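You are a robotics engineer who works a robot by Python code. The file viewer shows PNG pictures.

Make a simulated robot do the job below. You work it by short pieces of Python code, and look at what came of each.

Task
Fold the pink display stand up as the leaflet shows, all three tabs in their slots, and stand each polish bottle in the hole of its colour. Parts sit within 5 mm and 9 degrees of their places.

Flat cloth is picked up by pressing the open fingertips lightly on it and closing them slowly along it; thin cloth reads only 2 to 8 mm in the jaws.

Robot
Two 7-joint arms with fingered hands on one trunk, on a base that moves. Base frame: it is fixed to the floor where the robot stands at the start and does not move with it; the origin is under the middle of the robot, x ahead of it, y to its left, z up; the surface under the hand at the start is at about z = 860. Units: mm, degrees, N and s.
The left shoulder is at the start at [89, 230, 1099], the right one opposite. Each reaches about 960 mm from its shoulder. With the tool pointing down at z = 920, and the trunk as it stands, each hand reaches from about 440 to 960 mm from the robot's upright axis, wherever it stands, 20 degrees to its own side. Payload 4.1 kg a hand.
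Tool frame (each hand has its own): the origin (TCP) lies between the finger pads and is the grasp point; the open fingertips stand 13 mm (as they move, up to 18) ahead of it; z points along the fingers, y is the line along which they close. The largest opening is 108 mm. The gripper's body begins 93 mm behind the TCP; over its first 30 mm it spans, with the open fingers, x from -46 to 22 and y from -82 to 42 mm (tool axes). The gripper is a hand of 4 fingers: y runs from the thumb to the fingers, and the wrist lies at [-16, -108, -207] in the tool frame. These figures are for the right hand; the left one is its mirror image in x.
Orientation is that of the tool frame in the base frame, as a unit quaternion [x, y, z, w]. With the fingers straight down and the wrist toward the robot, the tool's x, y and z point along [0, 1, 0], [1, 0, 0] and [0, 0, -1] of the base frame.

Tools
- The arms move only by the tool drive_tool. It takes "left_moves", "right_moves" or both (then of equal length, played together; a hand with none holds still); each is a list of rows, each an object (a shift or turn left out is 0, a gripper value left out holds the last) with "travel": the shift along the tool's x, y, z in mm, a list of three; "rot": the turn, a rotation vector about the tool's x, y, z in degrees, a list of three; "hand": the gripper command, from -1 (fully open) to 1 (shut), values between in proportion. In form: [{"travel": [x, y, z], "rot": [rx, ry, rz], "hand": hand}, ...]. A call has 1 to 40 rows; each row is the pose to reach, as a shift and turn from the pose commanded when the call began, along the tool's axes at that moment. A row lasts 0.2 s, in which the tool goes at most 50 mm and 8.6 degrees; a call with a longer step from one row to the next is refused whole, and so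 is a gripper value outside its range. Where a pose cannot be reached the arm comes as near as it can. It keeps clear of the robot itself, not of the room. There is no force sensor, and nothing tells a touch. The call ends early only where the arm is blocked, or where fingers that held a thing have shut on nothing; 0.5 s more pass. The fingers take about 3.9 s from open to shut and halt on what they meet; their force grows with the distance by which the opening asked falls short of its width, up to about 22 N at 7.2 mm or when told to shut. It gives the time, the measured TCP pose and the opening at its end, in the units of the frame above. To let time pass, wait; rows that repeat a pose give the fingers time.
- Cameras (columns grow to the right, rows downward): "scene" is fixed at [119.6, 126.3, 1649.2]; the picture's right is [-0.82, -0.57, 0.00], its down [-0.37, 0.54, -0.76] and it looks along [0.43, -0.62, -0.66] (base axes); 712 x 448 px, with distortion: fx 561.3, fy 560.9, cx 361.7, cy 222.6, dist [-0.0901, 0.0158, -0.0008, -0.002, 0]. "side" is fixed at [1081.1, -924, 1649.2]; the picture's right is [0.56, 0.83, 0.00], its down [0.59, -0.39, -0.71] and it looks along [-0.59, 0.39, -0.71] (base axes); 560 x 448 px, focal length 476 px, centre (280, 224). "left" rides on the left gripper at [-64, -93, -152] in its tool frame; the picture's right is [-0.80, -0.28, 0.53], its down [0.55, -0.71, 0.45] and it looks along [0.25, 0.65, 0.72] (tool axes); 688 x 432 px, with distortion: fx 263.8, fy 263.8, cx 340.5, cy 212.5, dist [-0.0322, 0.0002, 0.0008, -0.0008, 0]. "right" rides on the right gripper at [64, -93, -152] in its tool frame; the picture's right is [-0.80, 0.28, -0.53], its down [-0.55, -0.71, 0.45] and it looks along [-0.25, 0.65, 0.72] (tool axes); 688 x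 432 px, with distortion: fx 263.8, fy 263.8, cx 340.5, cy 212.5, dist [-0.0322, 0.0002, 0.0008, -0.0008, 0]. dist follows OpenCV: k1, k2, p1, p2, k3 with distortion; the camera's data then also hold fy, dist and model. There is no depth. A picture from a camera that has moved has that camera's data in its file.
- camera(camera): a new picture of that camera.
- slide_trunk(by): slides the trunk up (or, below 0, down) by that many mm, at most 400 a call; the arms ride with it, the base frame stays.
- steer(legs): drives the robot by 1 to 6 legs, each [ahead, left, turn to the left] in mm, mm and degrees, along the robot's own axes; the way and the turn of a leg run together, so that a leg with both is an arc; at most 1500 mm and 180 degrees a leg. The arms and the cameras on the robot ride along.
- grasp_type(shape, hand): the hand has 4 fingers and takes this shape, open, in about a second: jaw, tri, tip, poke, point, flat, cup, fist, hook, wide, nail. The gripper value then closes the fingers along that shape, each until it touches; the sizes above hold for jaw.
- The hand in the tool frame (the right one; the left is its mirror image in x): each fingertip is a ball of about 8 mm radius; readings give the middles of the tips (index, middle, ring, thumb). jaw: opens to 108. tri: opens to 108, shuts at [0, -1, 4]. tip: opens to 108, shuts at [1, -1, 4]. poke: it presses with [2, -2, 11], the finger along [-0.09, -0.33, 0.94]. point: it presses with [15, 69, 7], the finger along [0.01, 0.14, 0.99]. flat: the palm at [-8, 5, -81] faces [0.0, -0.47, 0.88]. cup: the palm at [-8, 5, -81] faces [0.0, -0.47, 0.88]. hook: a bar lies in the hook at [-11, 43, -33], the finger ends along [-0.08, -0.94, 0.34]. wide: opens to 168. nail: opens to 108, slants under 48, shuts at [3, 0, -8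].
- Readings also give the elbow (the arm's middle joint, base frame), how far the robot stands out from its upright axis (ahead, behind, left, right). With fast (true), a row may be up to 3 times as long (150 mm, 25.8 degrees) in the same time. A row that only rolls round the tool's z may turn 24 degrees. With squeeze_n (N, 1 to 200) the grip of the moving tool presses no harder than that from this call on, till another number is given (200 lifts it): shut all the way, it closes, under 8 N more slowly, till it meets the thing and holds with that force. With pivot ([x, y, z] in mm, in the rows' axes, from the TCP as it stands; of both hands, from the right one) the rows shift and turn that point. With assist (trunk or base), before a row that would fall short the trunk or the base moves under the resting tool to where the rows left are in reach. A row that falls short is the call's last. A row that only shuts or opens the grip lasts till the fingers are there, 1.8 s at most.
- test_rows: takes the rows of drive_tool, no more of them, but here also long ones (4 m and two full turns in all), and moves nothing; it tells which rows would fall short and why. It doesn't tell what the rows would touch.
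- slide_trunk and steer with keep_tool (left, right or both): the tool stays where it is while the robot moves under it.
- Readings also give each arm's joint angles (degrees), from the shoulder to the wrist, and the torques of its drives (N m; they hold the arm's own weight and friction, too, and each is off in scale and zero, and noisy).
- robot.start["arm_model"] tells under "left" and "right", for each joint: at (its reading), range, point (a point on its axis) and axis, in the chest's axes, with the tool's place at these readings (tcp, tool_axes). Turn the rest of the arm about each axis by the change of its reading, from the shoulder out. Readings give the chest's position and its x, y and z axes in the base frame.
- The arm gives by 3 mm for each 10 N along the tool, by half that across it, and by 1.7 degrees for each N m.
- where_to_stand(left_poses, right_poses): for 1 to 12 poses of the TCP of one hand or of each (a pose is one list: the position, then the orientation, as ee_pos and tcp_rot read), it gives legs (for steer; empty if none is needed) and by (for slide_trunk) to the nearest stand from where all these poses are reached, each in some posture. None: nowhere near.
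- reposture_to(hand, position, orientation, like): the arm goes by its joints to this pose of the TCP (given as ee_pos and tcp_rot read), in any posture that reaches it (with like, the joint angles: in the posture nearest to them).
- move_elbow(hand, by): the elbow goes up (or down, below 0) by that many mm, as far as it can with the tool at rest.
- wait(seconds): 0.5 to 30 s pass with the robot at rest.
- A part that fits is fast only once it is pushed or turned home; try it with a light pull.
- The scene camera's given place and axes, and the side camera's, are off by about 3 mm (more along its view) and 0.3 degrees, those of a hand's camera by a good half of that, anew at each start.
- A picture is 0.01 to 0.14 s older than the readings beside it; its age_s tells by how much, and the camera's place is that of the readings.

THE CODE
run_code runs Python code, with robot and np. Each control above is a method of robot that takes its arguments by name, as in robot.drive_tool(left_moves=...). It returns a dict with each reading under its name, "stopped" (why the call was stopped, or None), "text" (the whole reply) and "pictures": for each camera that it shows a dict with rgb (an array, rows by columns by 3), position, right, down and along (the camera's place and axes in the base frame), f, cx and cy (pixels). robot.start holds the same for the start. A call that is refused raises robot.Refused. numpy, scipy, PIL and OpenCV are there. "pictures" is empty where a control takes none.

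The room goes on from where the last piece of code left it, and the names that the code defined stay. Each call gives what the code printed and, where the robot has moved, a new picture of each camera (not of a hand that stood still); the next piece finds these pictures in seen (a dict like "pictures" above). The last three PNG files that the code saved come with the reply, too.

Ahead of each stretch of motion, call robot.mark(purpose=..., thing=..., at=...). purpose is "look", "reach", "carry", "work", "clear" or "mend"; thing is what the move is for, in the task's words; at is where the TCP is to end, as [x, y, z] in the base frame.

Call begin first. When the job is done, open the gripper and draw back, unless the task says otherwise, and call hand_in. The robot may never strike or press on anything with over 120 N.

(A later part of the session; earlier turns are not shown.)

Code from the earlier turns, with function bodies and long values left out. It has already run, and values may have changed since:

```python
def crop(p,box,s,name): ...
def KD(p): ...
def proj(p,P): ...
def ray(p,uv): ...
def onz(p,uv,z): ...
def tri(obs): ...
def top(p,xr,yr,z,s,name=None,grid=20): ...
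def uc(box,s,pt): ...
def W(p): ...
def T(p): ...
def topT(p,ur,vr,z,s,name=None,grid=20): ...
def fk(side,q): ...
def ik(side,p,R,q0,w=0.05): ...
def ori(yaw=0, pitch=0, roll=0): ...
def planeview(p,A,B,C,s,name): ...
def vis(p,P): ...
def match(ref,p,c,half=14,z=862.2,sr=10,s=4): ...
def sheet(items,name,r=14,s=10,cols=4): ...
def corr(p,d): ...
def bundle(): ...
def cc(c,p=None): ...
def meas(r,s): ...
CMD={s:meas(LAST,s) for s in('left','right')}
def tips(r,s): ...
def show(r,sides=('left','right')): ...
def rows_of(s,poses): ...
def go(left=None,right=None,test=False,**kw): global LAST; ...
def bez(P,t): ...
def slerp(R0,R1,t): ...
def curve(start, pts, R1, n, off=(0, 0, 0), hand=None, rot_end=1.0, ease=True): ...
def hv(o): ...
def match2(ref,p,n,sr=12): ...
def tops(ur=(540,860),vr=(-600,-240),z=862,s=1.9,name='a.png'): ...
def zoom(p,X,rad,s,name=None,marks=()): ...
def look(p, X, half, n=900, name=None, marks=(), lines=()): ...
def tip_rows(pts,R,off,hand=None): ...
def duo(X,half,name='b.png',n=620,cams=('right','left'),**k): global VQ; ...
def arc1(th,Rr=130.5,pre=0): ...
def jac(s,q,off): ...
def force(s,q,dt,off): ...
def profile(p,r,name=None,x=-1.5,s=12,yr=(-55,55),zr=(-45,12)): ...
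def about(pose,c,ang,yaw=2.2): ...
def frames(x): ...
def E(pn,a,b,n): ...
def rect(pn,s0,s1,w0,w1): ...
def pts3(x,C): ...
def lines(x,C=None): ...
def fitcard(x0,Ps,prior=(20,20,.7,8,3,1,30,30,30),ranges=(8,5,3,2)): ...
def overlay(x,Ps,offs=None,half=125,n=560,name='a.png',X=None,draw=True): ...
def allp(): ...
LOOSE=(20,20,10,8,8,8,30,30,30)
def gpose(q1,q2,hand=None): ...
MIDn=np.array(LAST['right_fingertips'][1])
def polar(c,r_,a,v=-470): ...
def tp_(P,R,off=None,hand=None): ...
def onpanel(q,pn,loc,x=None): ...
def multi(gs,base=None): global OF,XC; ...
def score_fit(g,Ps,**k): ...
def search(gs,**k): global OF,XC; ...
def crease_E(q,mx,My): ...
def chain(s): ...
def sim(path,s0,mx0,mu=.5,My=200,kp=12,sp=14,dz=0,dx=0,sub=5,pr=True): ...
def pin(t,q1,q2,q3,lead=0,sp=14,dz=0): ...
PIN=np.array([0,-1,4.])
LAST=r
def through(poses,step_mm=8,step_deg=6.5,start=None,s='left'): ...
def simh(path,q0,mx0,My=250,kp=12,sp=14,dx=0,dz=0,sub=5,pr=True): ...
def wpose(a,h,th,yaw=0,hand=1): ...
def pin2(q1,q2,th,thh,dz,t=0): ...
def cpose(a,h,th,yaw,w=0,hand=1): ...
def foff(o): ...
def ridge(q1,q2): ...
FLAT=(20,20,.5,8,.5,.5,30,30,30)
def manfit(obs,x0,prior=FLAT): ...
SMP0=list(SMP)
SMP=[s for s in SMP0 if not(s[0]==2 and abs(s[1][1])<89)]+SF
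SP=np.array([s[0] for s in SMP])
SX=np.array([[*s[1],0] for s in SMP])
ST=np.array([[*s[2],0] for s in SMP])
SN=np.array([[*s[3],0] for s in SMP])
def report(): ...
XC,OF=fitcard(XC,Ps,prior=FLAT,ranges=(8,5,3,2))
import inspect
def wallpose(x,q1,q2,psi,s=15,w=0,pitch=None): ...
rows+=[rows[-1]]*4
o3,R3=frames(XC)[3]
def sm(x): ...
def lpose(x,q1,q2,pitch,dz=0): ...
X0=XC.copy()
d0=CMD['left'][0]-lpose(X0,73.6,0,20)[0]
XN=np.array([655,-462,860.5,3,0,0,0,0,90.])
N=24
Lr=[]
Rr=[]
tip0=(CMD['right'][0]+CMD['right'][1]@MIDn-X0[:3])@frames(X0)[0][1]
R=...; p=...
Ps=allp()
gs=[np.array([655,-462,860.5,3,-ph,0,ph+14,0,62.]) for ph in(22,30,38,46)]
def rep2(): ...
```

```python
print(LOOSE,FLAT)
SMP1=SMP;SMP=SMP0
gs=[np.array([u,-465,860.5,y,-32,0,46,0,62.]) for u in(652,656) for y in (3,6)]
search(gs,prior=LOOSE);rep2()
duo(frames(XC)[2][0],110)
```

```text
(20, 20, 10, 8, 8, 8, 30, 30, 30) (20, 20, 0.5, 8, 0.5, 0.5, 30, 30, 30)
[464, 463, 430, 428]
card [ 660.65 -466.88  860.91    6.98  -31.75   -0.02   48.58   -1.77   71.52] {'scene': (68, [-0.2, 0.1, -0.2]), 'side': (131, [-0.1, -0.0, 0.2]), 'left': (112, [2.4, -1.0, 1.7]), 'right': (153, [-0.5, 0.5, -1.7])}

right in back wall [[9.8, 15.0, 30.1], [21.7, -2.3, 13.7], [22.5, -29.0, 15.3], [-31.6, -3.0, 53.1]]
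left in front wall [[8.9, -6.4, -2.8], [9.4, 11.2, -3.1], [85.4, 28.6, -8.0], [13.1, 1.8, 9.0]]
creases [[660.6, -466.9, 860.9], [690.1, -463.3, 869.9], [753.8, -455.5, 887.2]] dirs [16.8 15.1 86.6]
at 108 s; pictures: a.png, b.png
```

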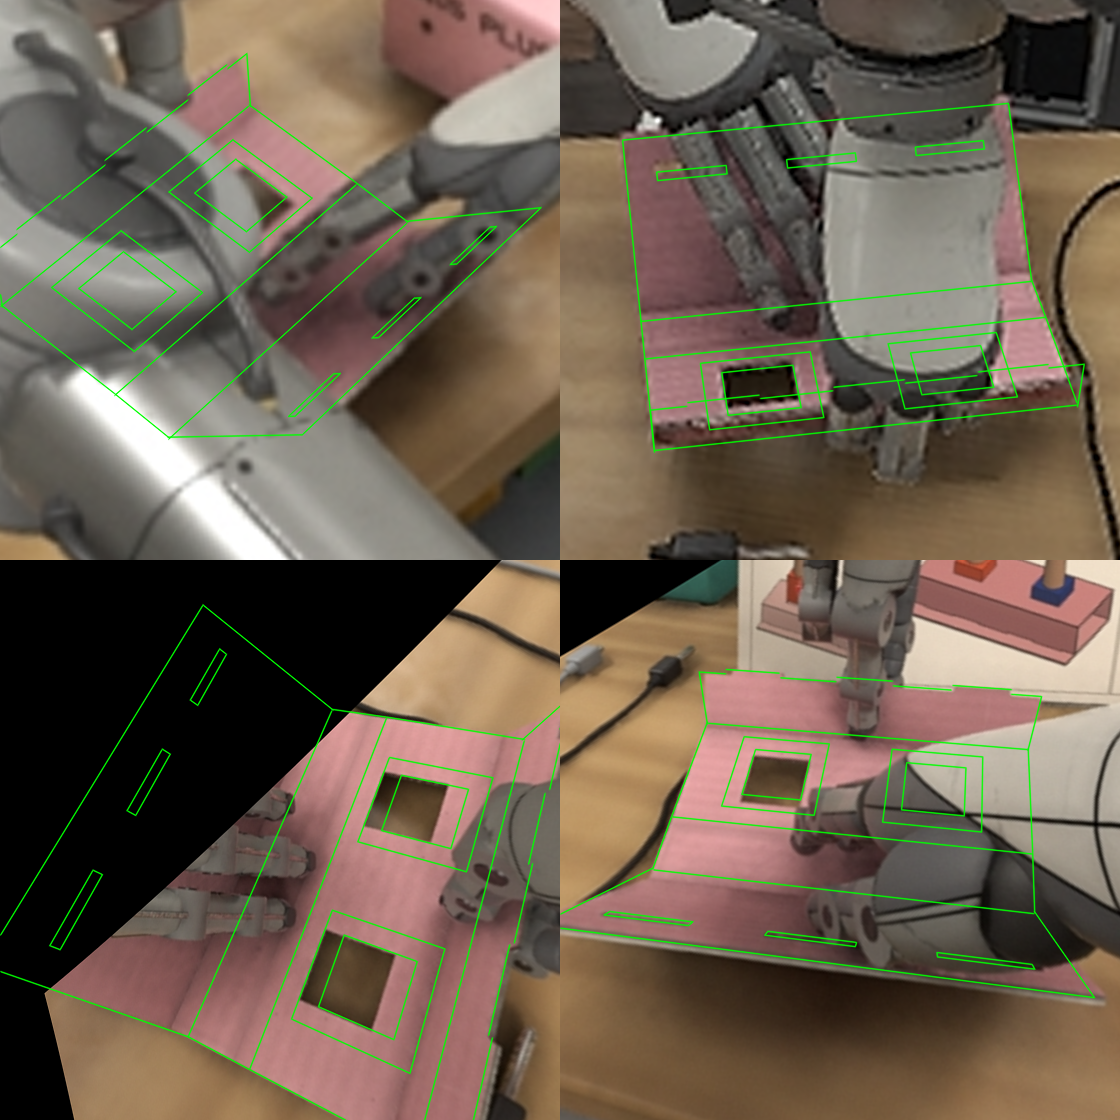

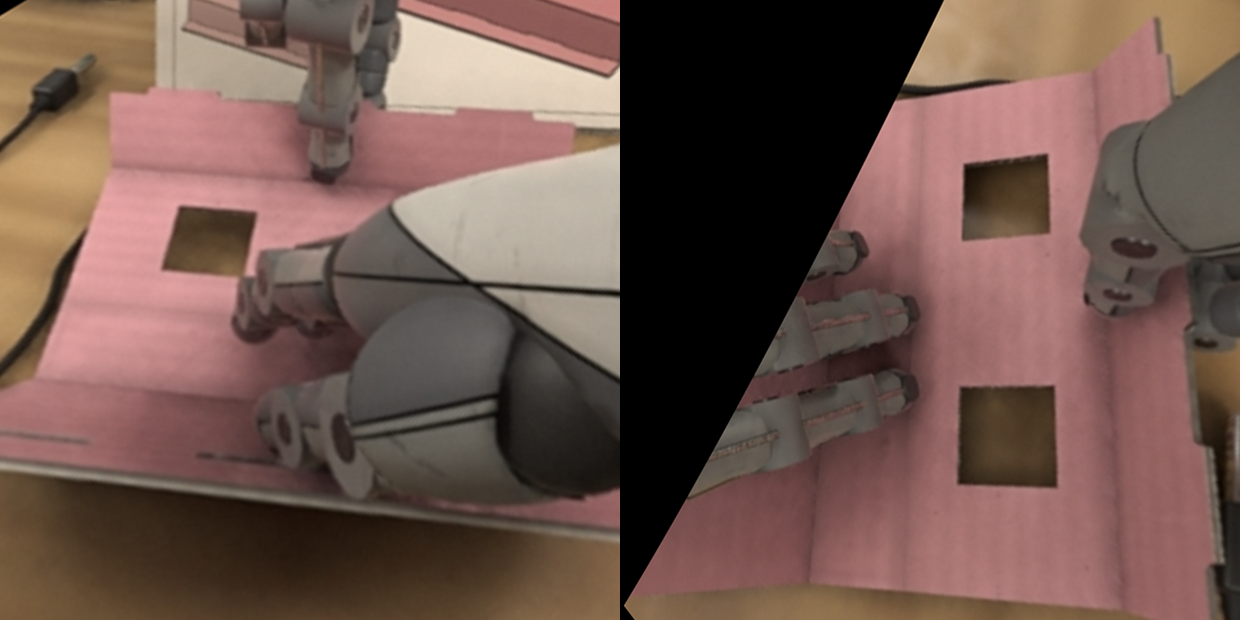

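```python
print(len(SMP0),len(SMP1),SMP0[0])
def usesmp(S):
    global SP,SX,ST,SN,SMP
    SMP=S;SP=np.array([s[0] for s in S]);SX=np.array([s[1] for s in S],float);ST=np.array([s[2] for s in S],float);SN=np.array([s[3] for s in S],float)
usesmp(SMP0)
Pall=Ps;Ps={k:Pall[k] for k in Pall}
gs=[np.array([u,-466,860.5,y,-30,0,44,0,66.]) for u in(655,658) for y in (4,7)]
search(gs,prior=LOOSE);rep2()
```

```text
244 268 (0, array([-84.5 , -86.09]), array([0., 1.]), array([-1.,  0.]))
[]
Traceback (most recent call last):
  File "code72", line 9, in <module>
    search(gs,prior=LOOSE);rep2()
    ~~~~~~^^^^^^^^^^^^^^^^
  File "code43", line 14, in search
    res.sort(key=lambda t:-t[0]);print([t[0] for t in res]);print(res[0][3]);XC,OF=res[0][1:3];overlay(XC,Ps,OF)
                                                                  ~~~^^^
IndexError: list index out of range
at 108 s; pictures: none, as the robot has not moved
```

```python
def usesmp(S):
    global SP,SX,ST,SN,SMP
    SMP=S;SP=np.array([s[0] for s in S]);SX,ST,SN=[np.array([np.r_[s[k],0] for s in S],float) for k in(1,2,3)]
usesmp(SMP0)
gs=[np.array([u,-466,860.5,y,-30,0,44,0,66.]) for u in(655,658) for y in (4,7)]
search(gs,prior=LOOSE);rep2()
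```

```text
[539, 539, 539, 539]
card [ 654.72 -467.79  859.46    7.31  -35.92    0.26   51.76   -0.59   50.79] {'scene': (76, [-0.1, 0.1, -0.1]), 'side': (141, [0.2, 0.2, -0.0]), 'left': (154, [-0.1, -1.3, 1.0]), 'right': (168, [-0.6, -0.3, -0.2])}

right in back wall [[15.5, 15.3, 30.0], [27.7, -2.1, 13.8], [28.3, -28.8, 15.5], [-26.4, -2.6, 52.3]]
left in front wall [[13.4, -6.3, -4.2], [13.9, 11.2, -4.3], [86.7, 28.9, 17.6], [13.1, 1.9, 8.3]]
creases [[654.7, -467.8, 859.5], [684.3, -464.1, 867.9], [748.0, -456.2, 885.4]] dirs [15.8 15.2 66. ]
at 108 s; pictures: a.png
```

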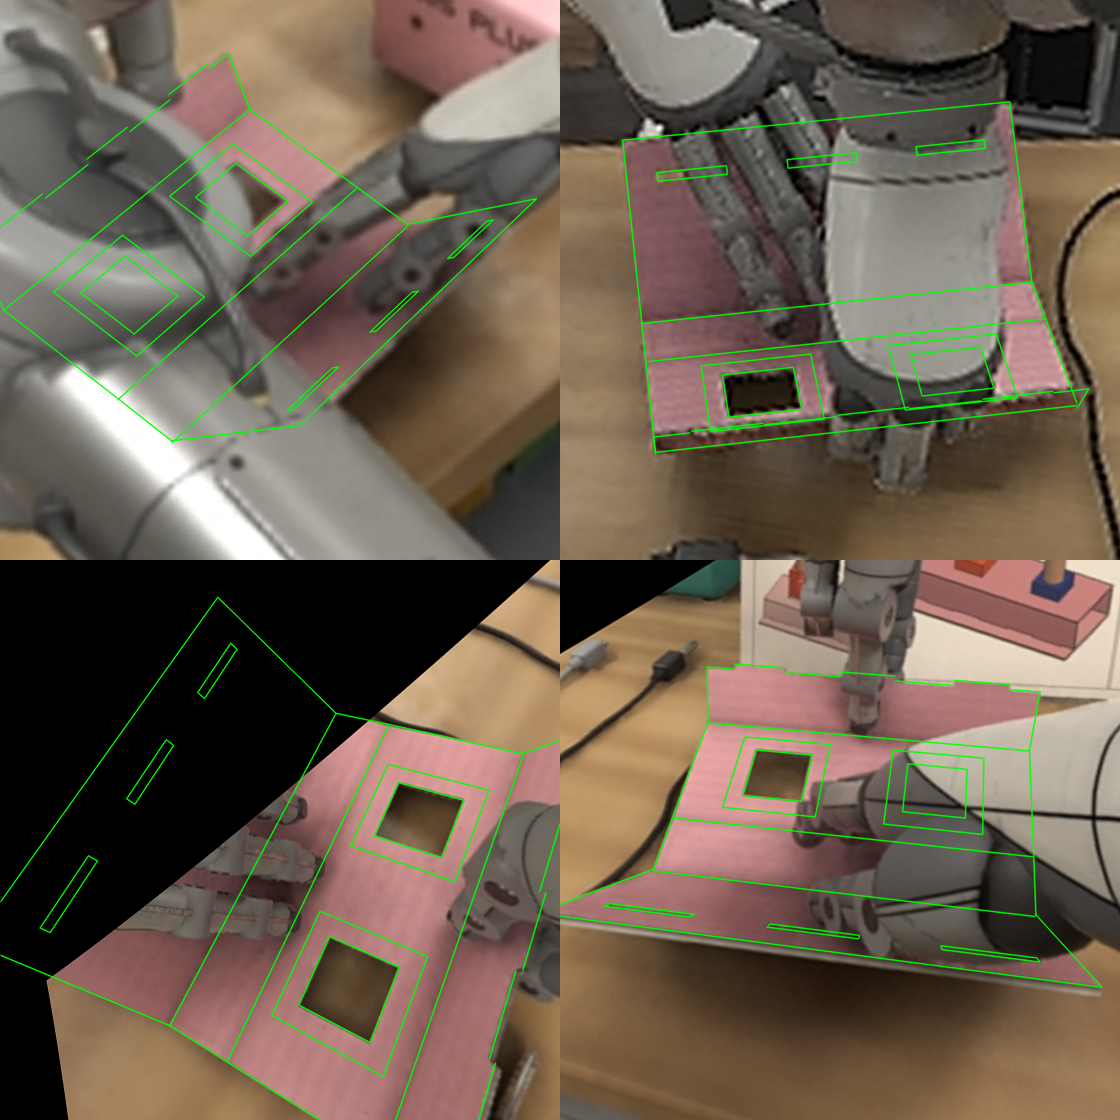

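```python
XB=np.array([654.9,-467.8,860.5,7.3,0,0,0,0,0])
def lpose(x,q1,q2,pitch,dz=0,yaw=None):
    th=q1+q2;psi=(96.6+pitch+2*(th+42))/3
    p=onpanel([q1,q2,psi-th],3,(13.4,2.2,1.5),x)+[0,0,dz];R=ori(x[3] if yaw is None else yaw,pitch)
    return (p-R@PIN,R,None)
print(CMD['left'][0]-lpose(XB,15.3,0,-12,yaw=3)[0])
TAU0={s:np.array(LAST[s+'_joint torques']) for s in('left','right')}
Rt=CMD['right'][1];tip0=(CMD['right'][0]+Rt@MIDn-XB[:3])@frames(XB)[0][1];print(tip0)
Rt2=ori(29,-8,13)
locs=[(24.5,15.5),(26,11),(26,6),(25,1),(24,-3),(23.3,-6)]
Rr=[(onpanel([0,0,0],0,(a,tip0[1],h),XB)-Rt2@MIDn,Rt2,None) for a,h in locs]
Lr=[lpose(XB,q1,th-q1,-12,yaw=y) for q1,th,y in[(14,16,4),(9,18,5),(5,20,6),(2,21,7),(1,22,7.3),(0,24,7.3),(0,28,7.3),(0,33,7.3),(0,38,7.3),(0,42,7.3),(0,45,7.3)]]
robot.mark(purpose='work',thing='pink display stand: fold the middle crease',at=W(Lr[-1][0]).tolist())
r=go(left=Lr,right=Rr)
Ps=allp()
gs=[np.array([655,-467.8,860.5,7.3,-ph,0,ph+q1,45-q1,42.]) for ph in(15,22) for q1 in (0,12)]
search(gs,prior=LOOSE);rep2()
def frc():
    for s,off in(('left',PIN),('right',MIDn)): print(s,force(s,np.array(LAST[s+'_joint angles']),np.array(LAST[s+'_joint torques'])-TAU0[s],off)[0].round(1))
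frc()
```

```text
[ 0.43 -1.24 -1.33]
[23.17 -3.96 20.  ]
t 110.8 stopped None
left tcp [ 733.41 -455.1   925.7 ] err [0.2  0.45 1.  ] rot err [ 0.13 -0.37  0.06] open 0.1
  tips tool [[-8.8, 5.6, 3.4], [9.4, 5.5, 4.1], [27.2, -4.2, -70.8], [-0.6, -8.8, 2.0]]
  tips [[739.3, -463.2, 921.2], [736.7, -445.2, 920.6], [740.0, -426.9, 995.9], [724.5, -456.8, 925.5]]
  q [102.0, 36.3, -95.0, 56.3, -88.7, 71.9, -118.2] tau [26.75, 5.75, 11.05, -2.04, 1.5, -0.1, 0.27] elbow [ 475. -177. 1193.]
right tcp [ 570.41 -509.31  858.1 ] err [1.48 1.83 5.47] rot err [ 0.87 -3.36 -0.06] open 103.6
  tips tool [[13.1, 104.8, -27.1], [-11.3, 116.6, -21.2], [-35.2, 105.3, -25.9], [14.3, 53.6, -30.1]]
  tips [[660.6, -451.6, 878.8], [681.0, -466.1, 867.0], [682.8, -492.9, 867.4], [615.8, -475.6, 886.1]]
  q [59.8, 36.3, -46.9, 110.3, 64.9, -77.7, 37.7] tau [15.67, 5.67, 0.14, -0.94, 0.37, -1.41, 0.09] elbow [ 292. -839.  949.]
[551, 551, 551, 551]
card [ 656.05 -467.47  858.96    7.7   -23.42    0.24   22.97   47.39   36.38] {'scene': (78, [-0.3, -0.2, 0.0]), 'side': (131, [0.5, 0.3, -0.3]), 'left': (165, [-0.7, -0.8, 0.9]), 'right': (177, [-0.4, 0.1, 1.2])}

right in back wall [[6.4, 15.3, 19.8], [24.8, -1.9, 8.2], [23.1, -28.7, 8.8], [-41.2, -2.6, 26.8]]
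left in front wall [[14.6, -6.6, -5.0], [13.9, 11.6, -4.9], [89.3, 29.6, -1.8], [17.3, 1.7, 9.2]]
creases [[656.1, -467.5, 859.0], [686.8, -463.4, 858.7], [731.8, -457.5, 907.3]] dirs [-0.5 46.9 83.3]
left [ 3.9  1.8 -3.2]
right [-5.7 -4.6 15. ]
at 111 s; pictures: scene, right, left, side, a.png
```

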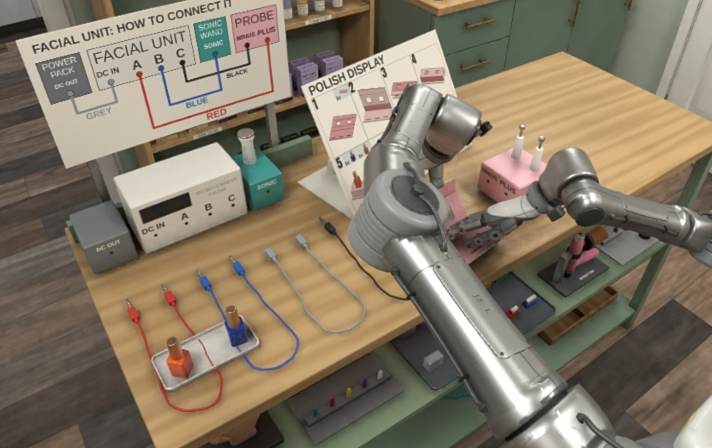

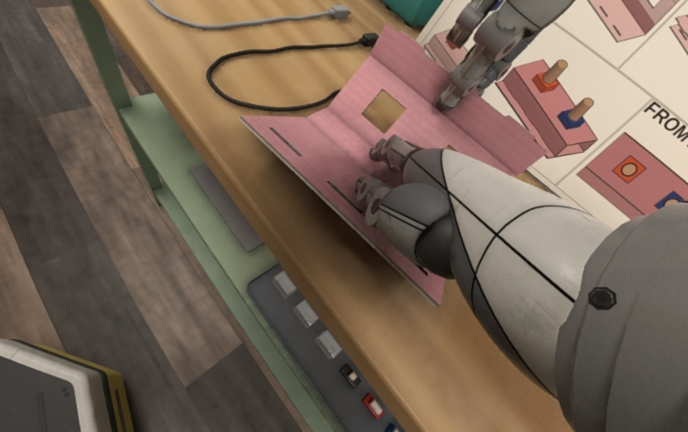

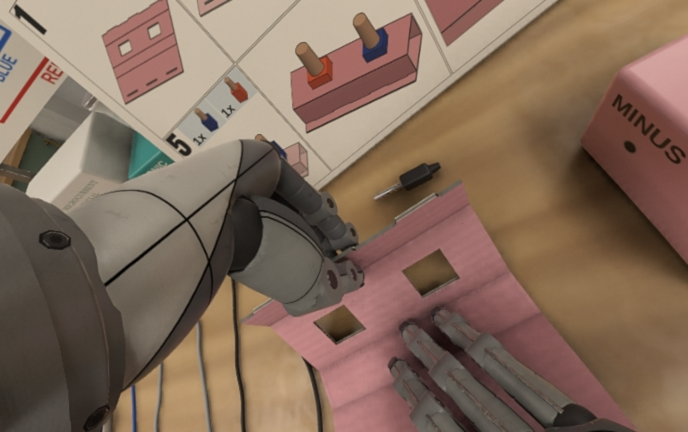

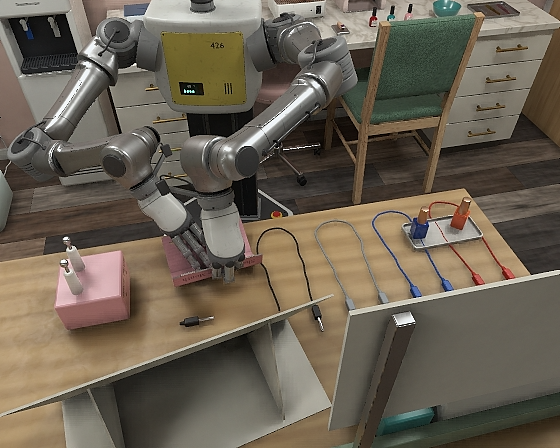

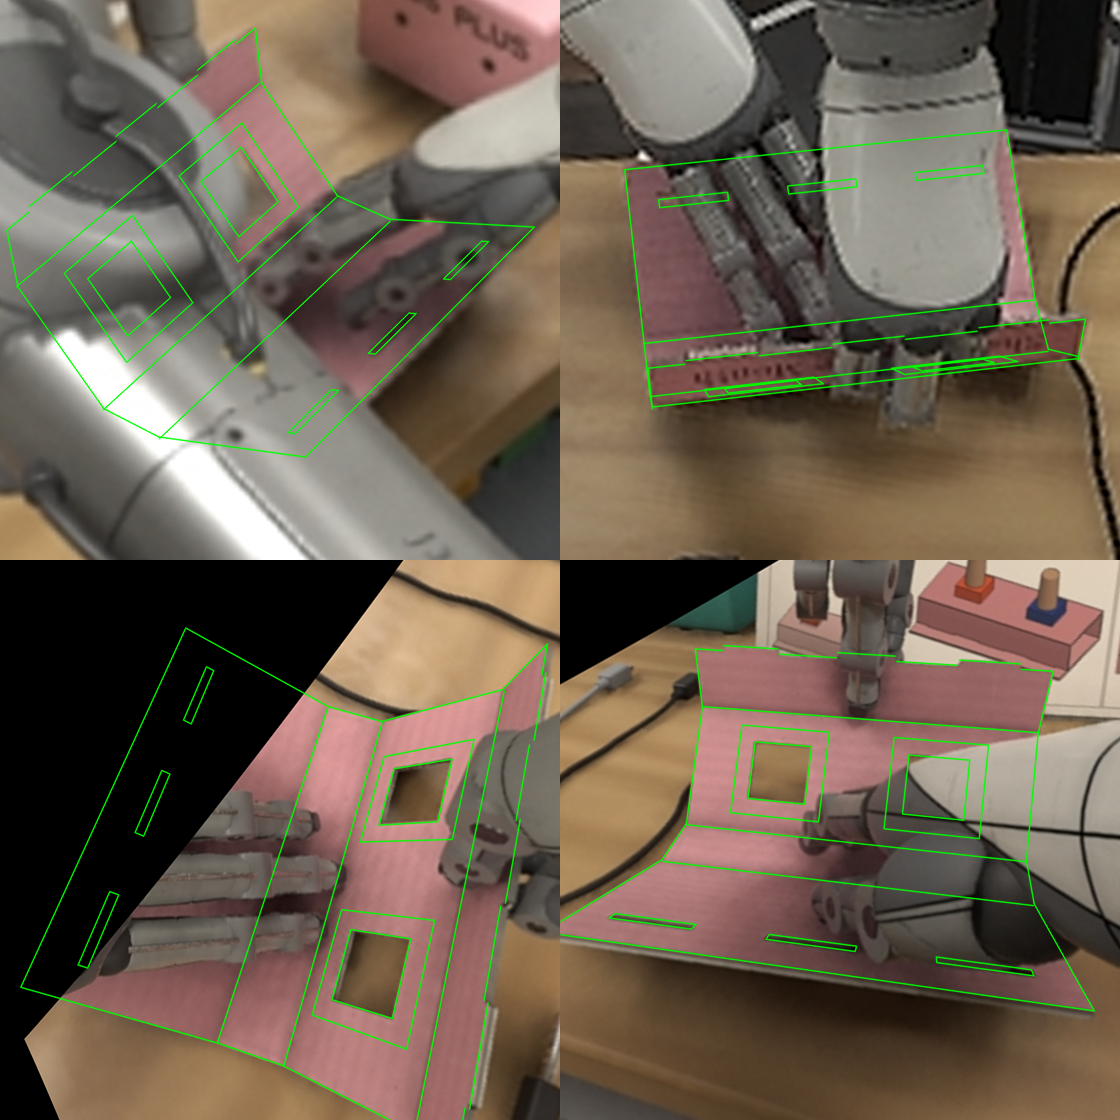

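```python
XB=np.array([655.3,-467.6,860.5,7.5,0,0,0,0,0])
def lpose(x,q1,q2,pitch,dz=0,yaw=None,da=0):
    th=q1+q2;psi=(96.6+pitch+1.5*(th+42))/2.5
    p=onpanel([q1,q2,psi-th],3,(13.4,2.2,1.5),x)+[da,0,dz];R=ori(x[3] if yaw is None else yaw,pitch)
    return (p-R@PIN,R,None)
print(CMD['left'][0]-lpose(XB,0,45,-12)[0])
Lr=[lpose(XB,0,th,min(5,-12+(th-45)*.55),da=max(0,th-70)*.1) for th in(49,55,62,69,76,82,88,93,96,98)]
p,R,_=Lr[-1];camL=p+R@np.array([-64,-93,-152]);pr,Rr_=meas(LAST,'right')
print('cam',min(np.linalg.norm(camL-(pr+Rr_@(np.array([-10,0,-100])*(1-t)+np.array([-16,-108,-207])*t))) for t in np.linspace(0,1.2,13)))
go(left=Lr,test=True)
robot.mark(purpose='work',thing='pink display stand: fold the middle crease',at=W(Lr[-1][0]).tolist())
r=go(left=Lr)
Ps=allp()
gs=[np.array([658,-467.5,860.5,7.5,-23,0,23+q1,98-q1,26.]) for q1 in (0,12)]
search(gs,prior=LOOSE);rep2();frc()
```

```text
[-0.39 -0.48 -0.  ]
cam 75.3931599188217
every row is in reach
left fingertips at the last pose, as now bent (base frame): [[463.0, -684.0, 937.0], [468.0, -665.0, 937.0], [457.0, -645.0, 1011.0], [452.0, -672.0, 938.0]]
t 113.6 stopped None
left tcp [ 672.23 -463.16  941.6 ] err [0.99 0.49 1.  ] rot err [ 0.03 -0.39  0.08] open 0.0
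  tips tool [[-9.4, 3.7, 4.0], [9.5, 3.7, 2.7], [27.2, -4.2, -70.8], [-0.4, -9.7, 2.2]]
  tips [[677.5, -471.9, 938.0], [674.9, -453.2, 939.3], [657.9, -437.6, 1011.7], [662.9, -464.8, 938.5]]
  q [111.8, 40.0, -102.0, 83.9, -105.1, 70.2, -88.1] tau [23.17, 4.4, 11.13, -1.99, 0.96, -0.06, 0.27] elbow [ 454. -167. 1254.]
[514, 514]
card [ 655.61 -466.77  859.16    8.07  -19.5     0.3    16.71  103.2     7.35] {'scene': (51, [-0.4, 0.2, -0.4]), 'side': (139, [0.1, -0.1, 0.1]), 'left': (153, [1.0, -0.7, 1.1]), 'right': (171, [0.5, -0.1, 0.9])}

right in back wall [[2.8, 13.9, 21.8], [18.0, -4.3, 9.3], [18.6, -29.7, 9.3], [-45.1, -3.8, 26.7]]
left in front wall [[13.6, -7.8, -6.5], [14.8, 11.1, -6.8], [88.1, 29.3, -14.9], [18.2, 1.3, 6.2]]
creases [[655.6, -466.8, 859.2], [686.3, -462.5, 857.6], [674.4, -464.4, 923.1]] dirs [ -2.8 100.4 107.8]
left [ 2.9  0.6 -1. ]
right [-13.   -8.2  16.3]
at 114 s; pictures: scene, left, side, a.png
```

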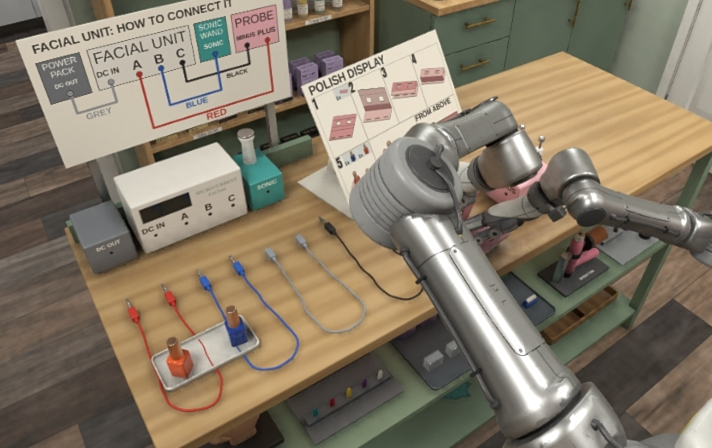

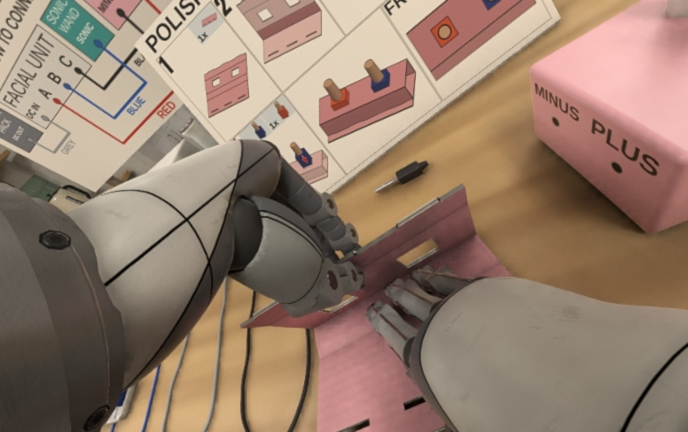

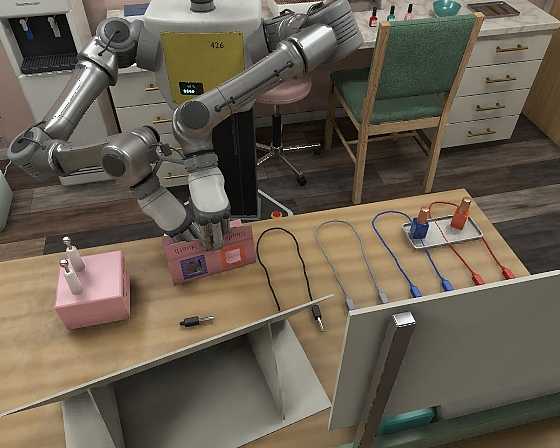

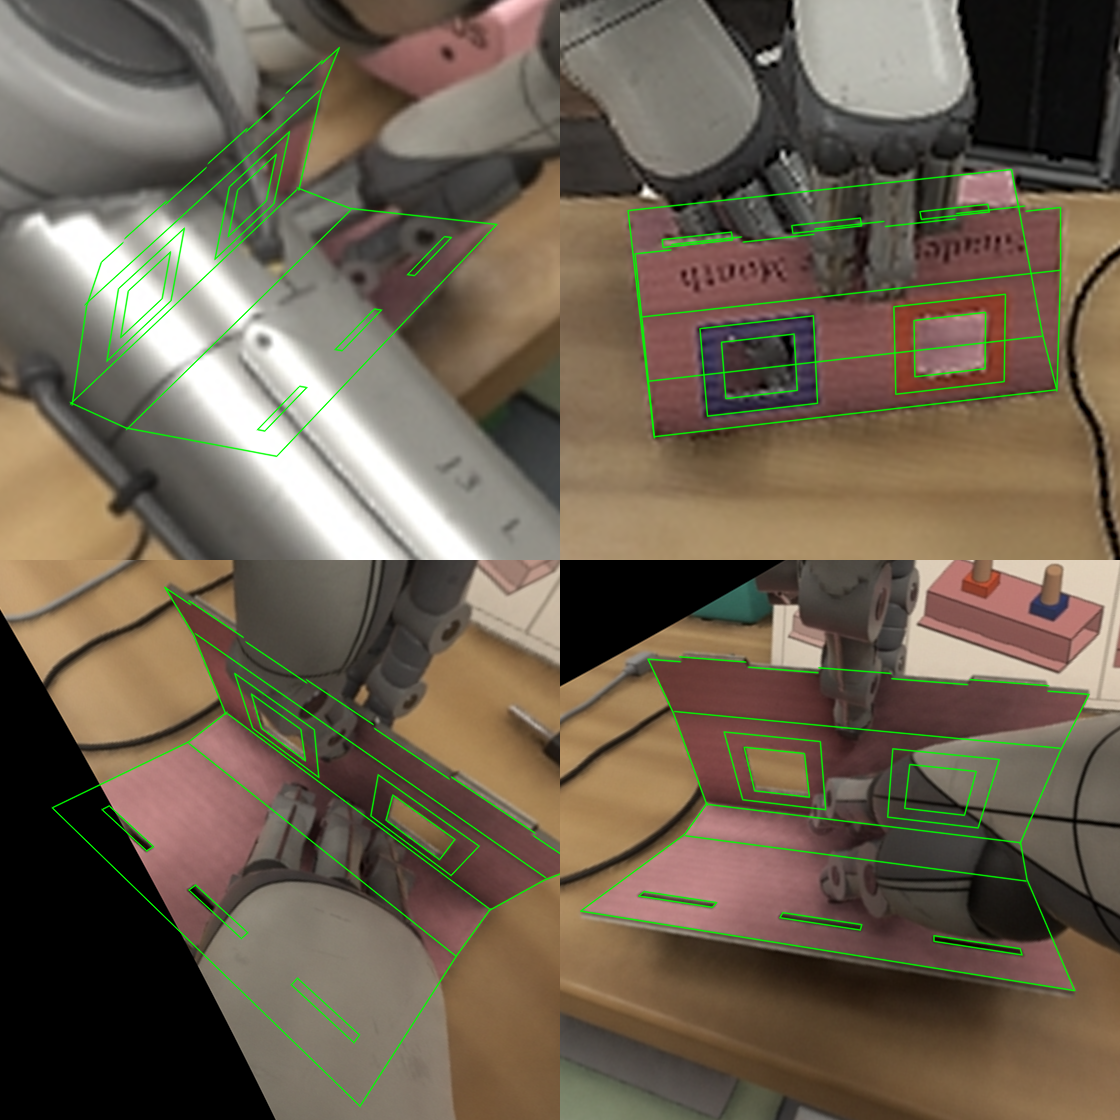

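```python
def lp2(x,q2,psi,pitch,s=14,n=0,w=2.2):
    p=onpanel([0,q2,psi-q2],3,(s,w,n),x);R=ori(x[3],pitch);return (p-R@PIN,R,None)
print(CMD['left'][0]-lp2(XB,100,108,5)[0])
Lr=[]
for th in(96,89,80,70,60,50,40,31,23,16,10,7,5):
    pit=np.interp(th,[5,45,76,100],[-18,-12,5,5]);psi=np.interp(th,[5,15,45,76,100],[59,64,83,105,108])
    Lr.append(lp2(XB,th,psi,pit,n=np.interp(th,[5,45,76],[2,2,0])))
tip0=(CMD['right'][0]+CMD['right'][1]@MIDn-XB[:3])@frames(XB)[0][1];print(tip0)
locs=[tuple(tip0)]*7+[(23,-4,2),(23,-4,10),(26,-3,15),(33,0,17),(42,3,17),(49,5,15),(52,5,10),(51.5,5,3),(50.5,5,-2),(50,5,-5)]
Rr=[(onpanel([0,0,0],0,l,XB)-Rt2@MIDn,Rt2,None) for l in locs]
def camd(L,Rr_):
    camL=L[0]+L[1]@np.array([-64,-93,-152]);return round(min(np.linalg.norm(camL-(Rr_[0]+Rr_[1]@(np.array([-10,30,-75])*(1-t)+np.array([-16,-108,-207])*t))) for t in np.linspace(0,1.2,13)))
print([camd(Lr[min(i,len(Lr)-1)],Rr[i]) for i in range(len(Rr))])
# the fold that follows, tested now
FO16=np.array([0,15.7,4.3])
fold=[]
for psi in np.linspace(52,150,10):
    R=ori(7.5,np.interp(psi,[52,150],[-18,-28]));s=27-8*np.radians(psi-52)*.85
    fold.append((onpanel([0,0,psi],3,(s,-4,-9),XB)-R@FO16,R,None))
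print([camd(f,Rr[-1]) for f in fold])
go(left=Lr+fold,right=Rr,test=True)
```

```text
[ 0.59 -0.29 -2.78]
[22.86 -4.19 -6.  ]
[77, 82, 87, 103, 124, 144, 157, 157, 155, 152, 145, 138, 133, 134, 138, 141, 143]
[147, 149, 150, 151, 151, 151, 151, 151, 150, 151]
every row is in reach
left fingertips at the last pose, as now bent (base frame): [[517.0, -702.0, 882.0], [523.0, -683.0, 883.0], [553.0, -674.0, 952.0], [508.0, -692.0, 890.0]]
right fingertips at the last pose, as now bent (base frame): [[481.0, -657.0, 868.0], [493.0, -678.0, 854.0], [487.0, -703.0, 854.0], [434.0, -663.0, 880.0]]
at 114 s; pictures: scene, side
```

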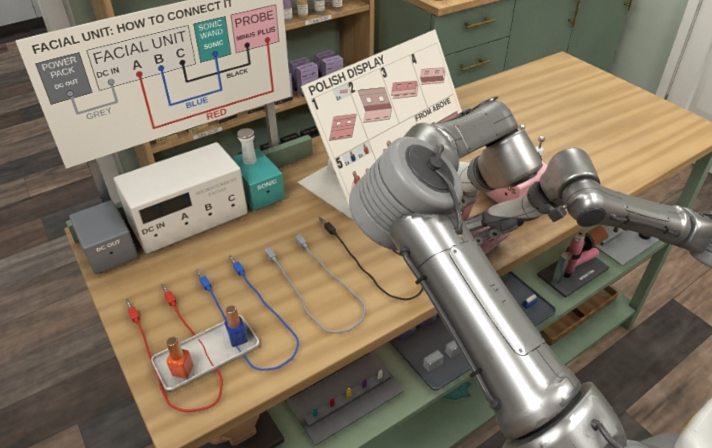

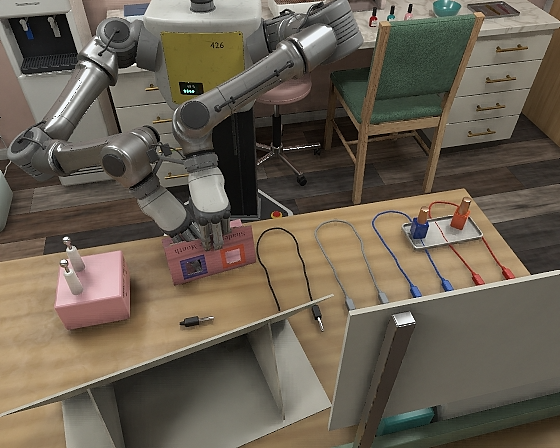

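```python
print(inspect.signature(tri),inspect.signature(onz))
bl=T(onz(Ps['scene'],np.array([355,218.5]),859.3));b2=T(onz(Ps['left'],np.array([525,17.]),859.3));b3=T(onz(Ps['left'],np.array([335,192.]),859.3))
C1,d1=ray(Ps['scene'],np.array([301.5,87.5]));C2,d2=ray(Ps['side'],np.array([333.5,296.]))
t=np.linalg.lstsq(np.c_[d1,-d2],C2-C1,rcond=None)[0];tl=T(C1+d1*t[0]);print(bl,b2,b3,tl)
nl=np.cross(b2-bl,tl-bl);nl/=np.linalg.norm(nl);nl*=-np.sign(nl[0]);print(nl)
for f in [Lr[-1]]+fold[::3]:
    print([round((f[0]+f[1]@np.array(k)-bl)@nl) for k in[(30,55,-50),(30,55,-90),(-20,55,-50),(-20,55,-90),(16,-40,-230)]])
```

```text
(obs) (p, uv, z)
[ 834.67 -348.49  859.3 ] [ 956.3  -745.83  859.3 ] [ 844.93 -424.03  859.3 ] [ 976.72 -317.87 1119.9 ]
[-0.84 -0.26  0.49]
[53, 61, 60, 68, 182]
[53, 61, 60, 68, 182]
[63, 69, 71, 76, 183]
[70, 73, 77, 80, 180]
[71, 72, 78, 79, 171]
at 114 s; pictures: none, as the robot has not moved
```

```python
robot.mark(purpose='work',thing='pink display stand: lay the top down to sharpen the front crease',at=W(Lr[-1][0]).tolist())
r=go(left=Lr,right=Rr)
Ps=allp()
gs=[np.array([655.5,-467.5,860.5,7.5,-ph,0,ph,3,56.]) for ph in (23,32)]
search(gs,prior=LOOSE);rep2();frc()
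```

```text
t 117.7 stopped None
left tcp [ 759.98 -451.22  881.9 ] err [ 0.93  0.51 -0.92] rot err [ 0.13 -0.35 -0.25] open 0.0
  tips tool [[-11.4, 4.8, 4.2], [8.4, 4.9, 3.9], [27.2, -4.2, -70.8], [-0.5, -7.8, 0.3]]
  tips [[764.7, -462.1, 876.4], [762.4, -442.4, 876.7], [773.9, -422.1, 950.7], [752.6, -452.7, 884.0]]
  q [96.6, 30.8, -94.2, 41.4, -83.5, 72.2, -129.6] tau [28.53, 6.53, 9.39, -2.01, 1.42, -0.07, 0.25] elbow [ 483. -200. 1147.]
right tcp [ 594.15 -498.06  859.1 ] err [-0.48  0.43  5.47] rot err [ 0.44 -2.84 -0.07] open 103.6
  tips tool [[13.1, 104.8, -27.1], [-9.8, 117.2, -25.1], [-33.5, 108.3, -29.2], [14.5, 54.1, -31.1]]
  tips [[684.5, -440.2, 878.5], [705.4, -453.8, 870.7], [709.1, -479.1, 870.6], [640.3, -463.8, 887.4]]
  q [62.4, 33.3, -47.9, 104.3, 65.2, -77.4, 35.9] tau [17.4, 5.35, 1.26, -0.78, 0.0, -0.79, 0.12] elbow [ 309. -816.  957.]
[495, 495]
card [ 655.38 -468.55  863.21    8.24  -35.      0.23   27.94   12.83   51.13] {'scene': (69, [-0.3, -0.0, -0.2]), 'side': (112, [0.1, 0.1, 0.1]), 'left': (148, [2.2, -1.1, 0.3]), 'right': (166, [-0.5, 0.6, 0.1])}

right in back wall [[30.7, 24.1, 19.2], [50.3, 7.6, 13.7], [50.4, -18.0, 13.8], [-17.1, 6.9, 22.2]]
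left in front wall [[15.4, -9.0, -4.5], [15.8, 10.8, -4.8], [85.5, 29.5, 23.6], [15.8, 2.1, 8.5]]
creases [[655.4, -468.6, 863.2], [685.8, -464.2, 859.4], [751.3, -454.9, 866.1]] dirs [-7.1  5.8 56.9]
left [ 3.1  1.4 -3.3]
right [-6.7 -5.5 13.2]
at 118 s; pictures: scene, right, left, side, a.png
```

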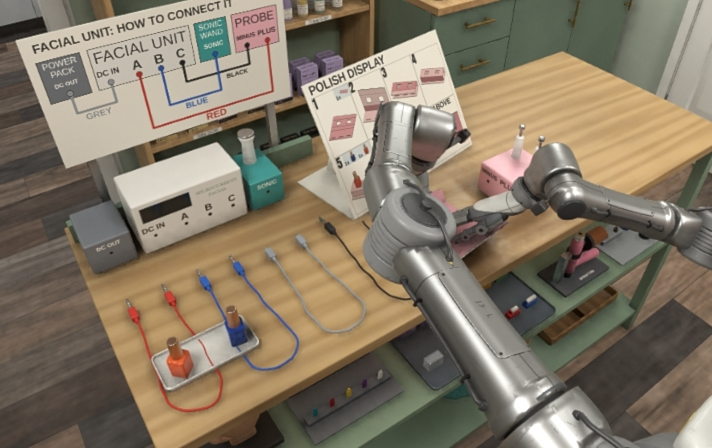

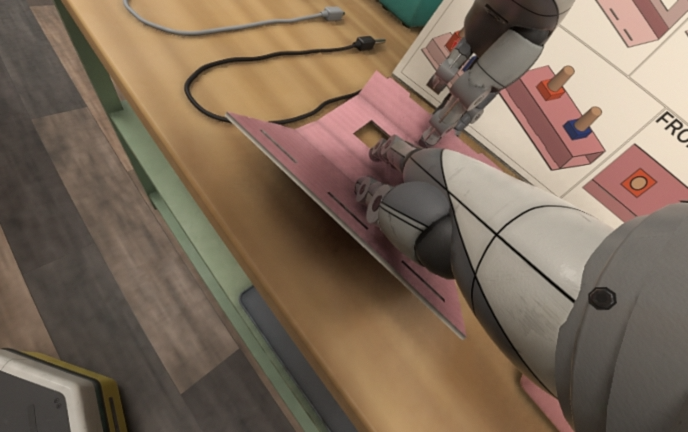

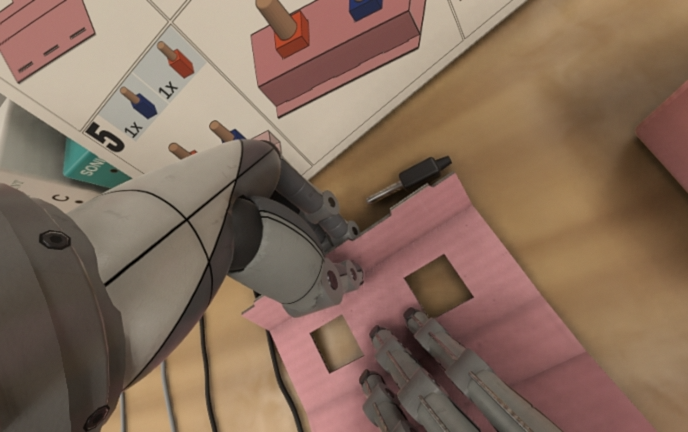

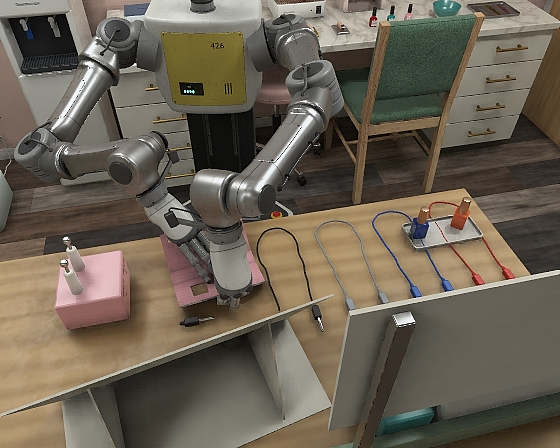

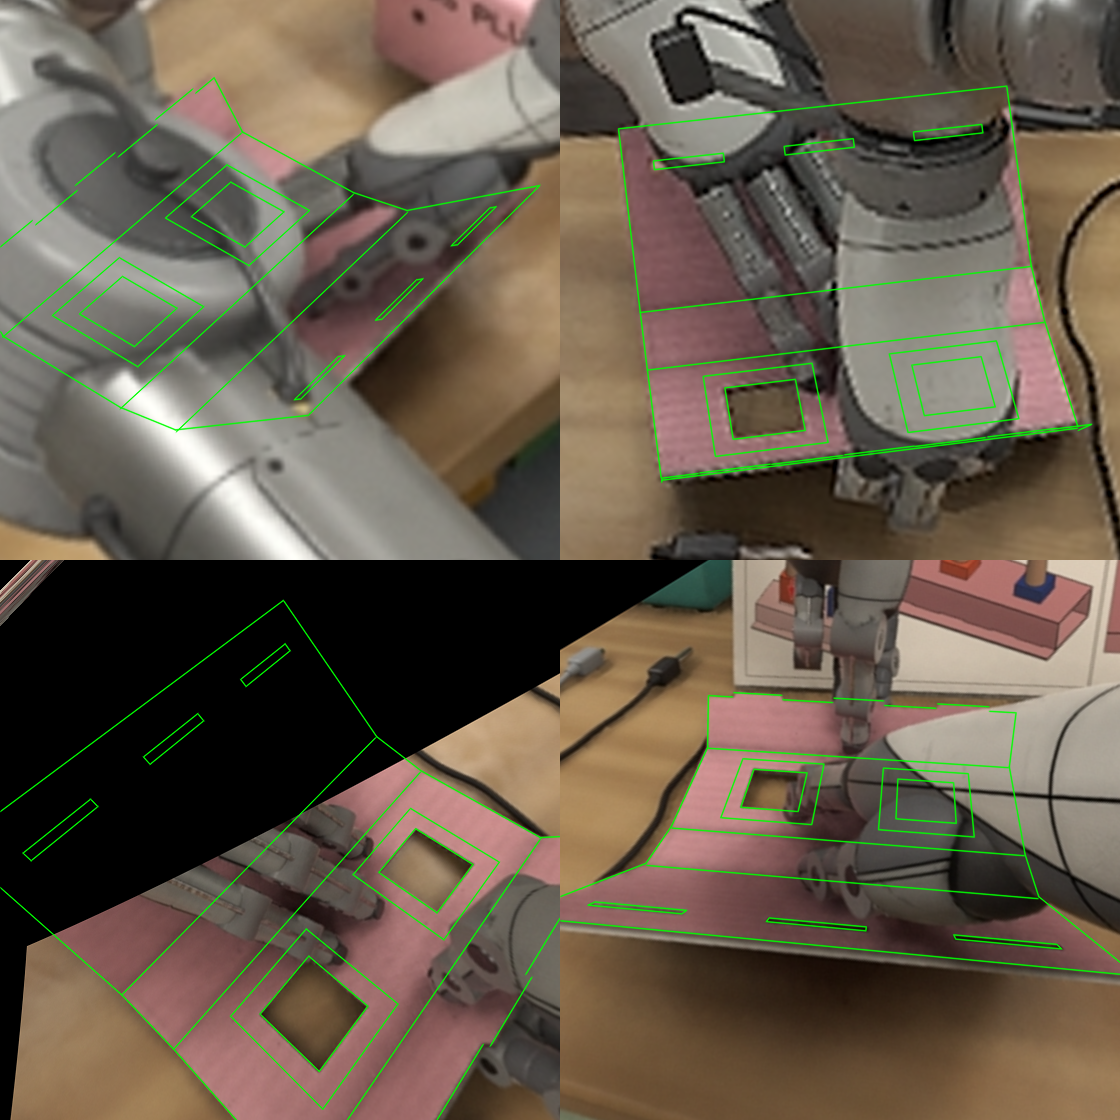

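```python
Rr=[(CMD['right'][0]+[-.5*k,0,-2.5*k],CMD['right'][1],None) for k in(1,2)]
XB=np.array([655.1,-468.6,860.2,8.2,0,0,0,0,0])
def fpose(psi,s=None,n=-8.5,q2=0):
    R=ori(8.2,np.interp(psi,[50,150],[-18,-28]));s=27-8*np.radians(psi-45)*.8 if s is None else s
    return (onpanel([0,q2,psi-q2],3,(s,-4,n),XB)-R@FO16,R,None)
p,R=CMD['left']
Lr=[(p+[0,0,.5*k],R,hv(16)) for k in range(1,4)]+through([fpose(45,n=-9.5)]+[fpose(a) for a in range(55,106,10)],step_mm=5,start=(p+[0,0,1.5],R))
print(len(Lr))
robot.mark(purpose='work',thing='pink display stand: fold the front wall over',at=W(Lr[-1][0]).tolist())
r=go(left=Lr,right=Rr)
Ps=allp()
gs=[np.array([655.5,-468.5,862,8.2,-35,0,31,4+q2,105.-q2]) for q2 in (0,8)]
search(gs,prior=LOOSE);rep2();frc()
```

```text
12
t 120.7 stopped None
left tcp [ 742.66 -459.69  893.8 ] err [0.12 0.35 1.59] rot err [-0.2  -0.32 -0.09] open 15.0
  tips tool [[-9.8, 15.3, 4.8], [9.3, 15.8, 4.6], [27.4, -6.7, -59.6], [-0.4, -15.6, 3.1]]
  tips [[756.1, -467.7, 883.4], [753.9, -448.7, 883.3], [755.9, -429.9, 951.1], [727.3, -462.3, 897.1]]
  q [96.7, 29.4, -92.4, 37.9, -79.9, 77.4, -131.9] tau [26.51, 5.23, 8.25, 0.43, 1.97, 0.76, 0.17] elbow [ 483. -211. 1148.]
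right tcp [ 596.24 -497.36  857.1 ] err [2.61 1.13 8.47] rot err [ 0.58 -3.51  0.04] open 103.6
  tips tool [[13.1, 104.8, -27.1], [-11.5, 117.0, -25.8], [-35.3, 107.3, -28.2], [14.4, 55.6, -32.8]]
  tips [[686.2, -439.4, 877.7], [707.9, -454.6, 870.4], [710.8, -480.2, 868.7], [643.7, -462.7, 887.5]]
  q [62.0, 33.3, -48.0, 104.6, 64.5, -76.7, 35.6] tau [14.03, 5.07, -0.45, -1.06, 0.78, -1.93, 0.13] elbow [ 304. -818.  953.]
[429, 428]
card [ 655.53 -468.39  862.48    8.28  -34.56    0.12   30.24    3.49  102.11] {'scene': (30, [-0.1, 0.1, -0.2]), 'side': (140, [0.3, -0.0, -0.0]), 'left': (105, [0.2, -0.6, 0.3]), 'right': (154, [-1.1, 0.3, 0.8])}

right in back wall [[33.3, 24.4, 17.7], [53.1, 6.2, 12.0], [52.4, -19.5, 10.2], [-12.8, 7.3, 24.1]]
left in front wall [[23.3, -13.7, -6.9], [23.1, 5.4, -7.5], [88.6, 23.9, -25.3], [42.2, -4.1, 17.6]]
creases [[655.5, -468.4, 862.5], [686.1, -464.0, 860.1], [751.9, -454.5, 859.2]] dirs [ -4.3  -0.8 101.3]
left [ 7.1  2.5 -0.1]
right [-4.1 -3.7 16.2]
at 121 s; pictures: scene, left, side, a.png
```

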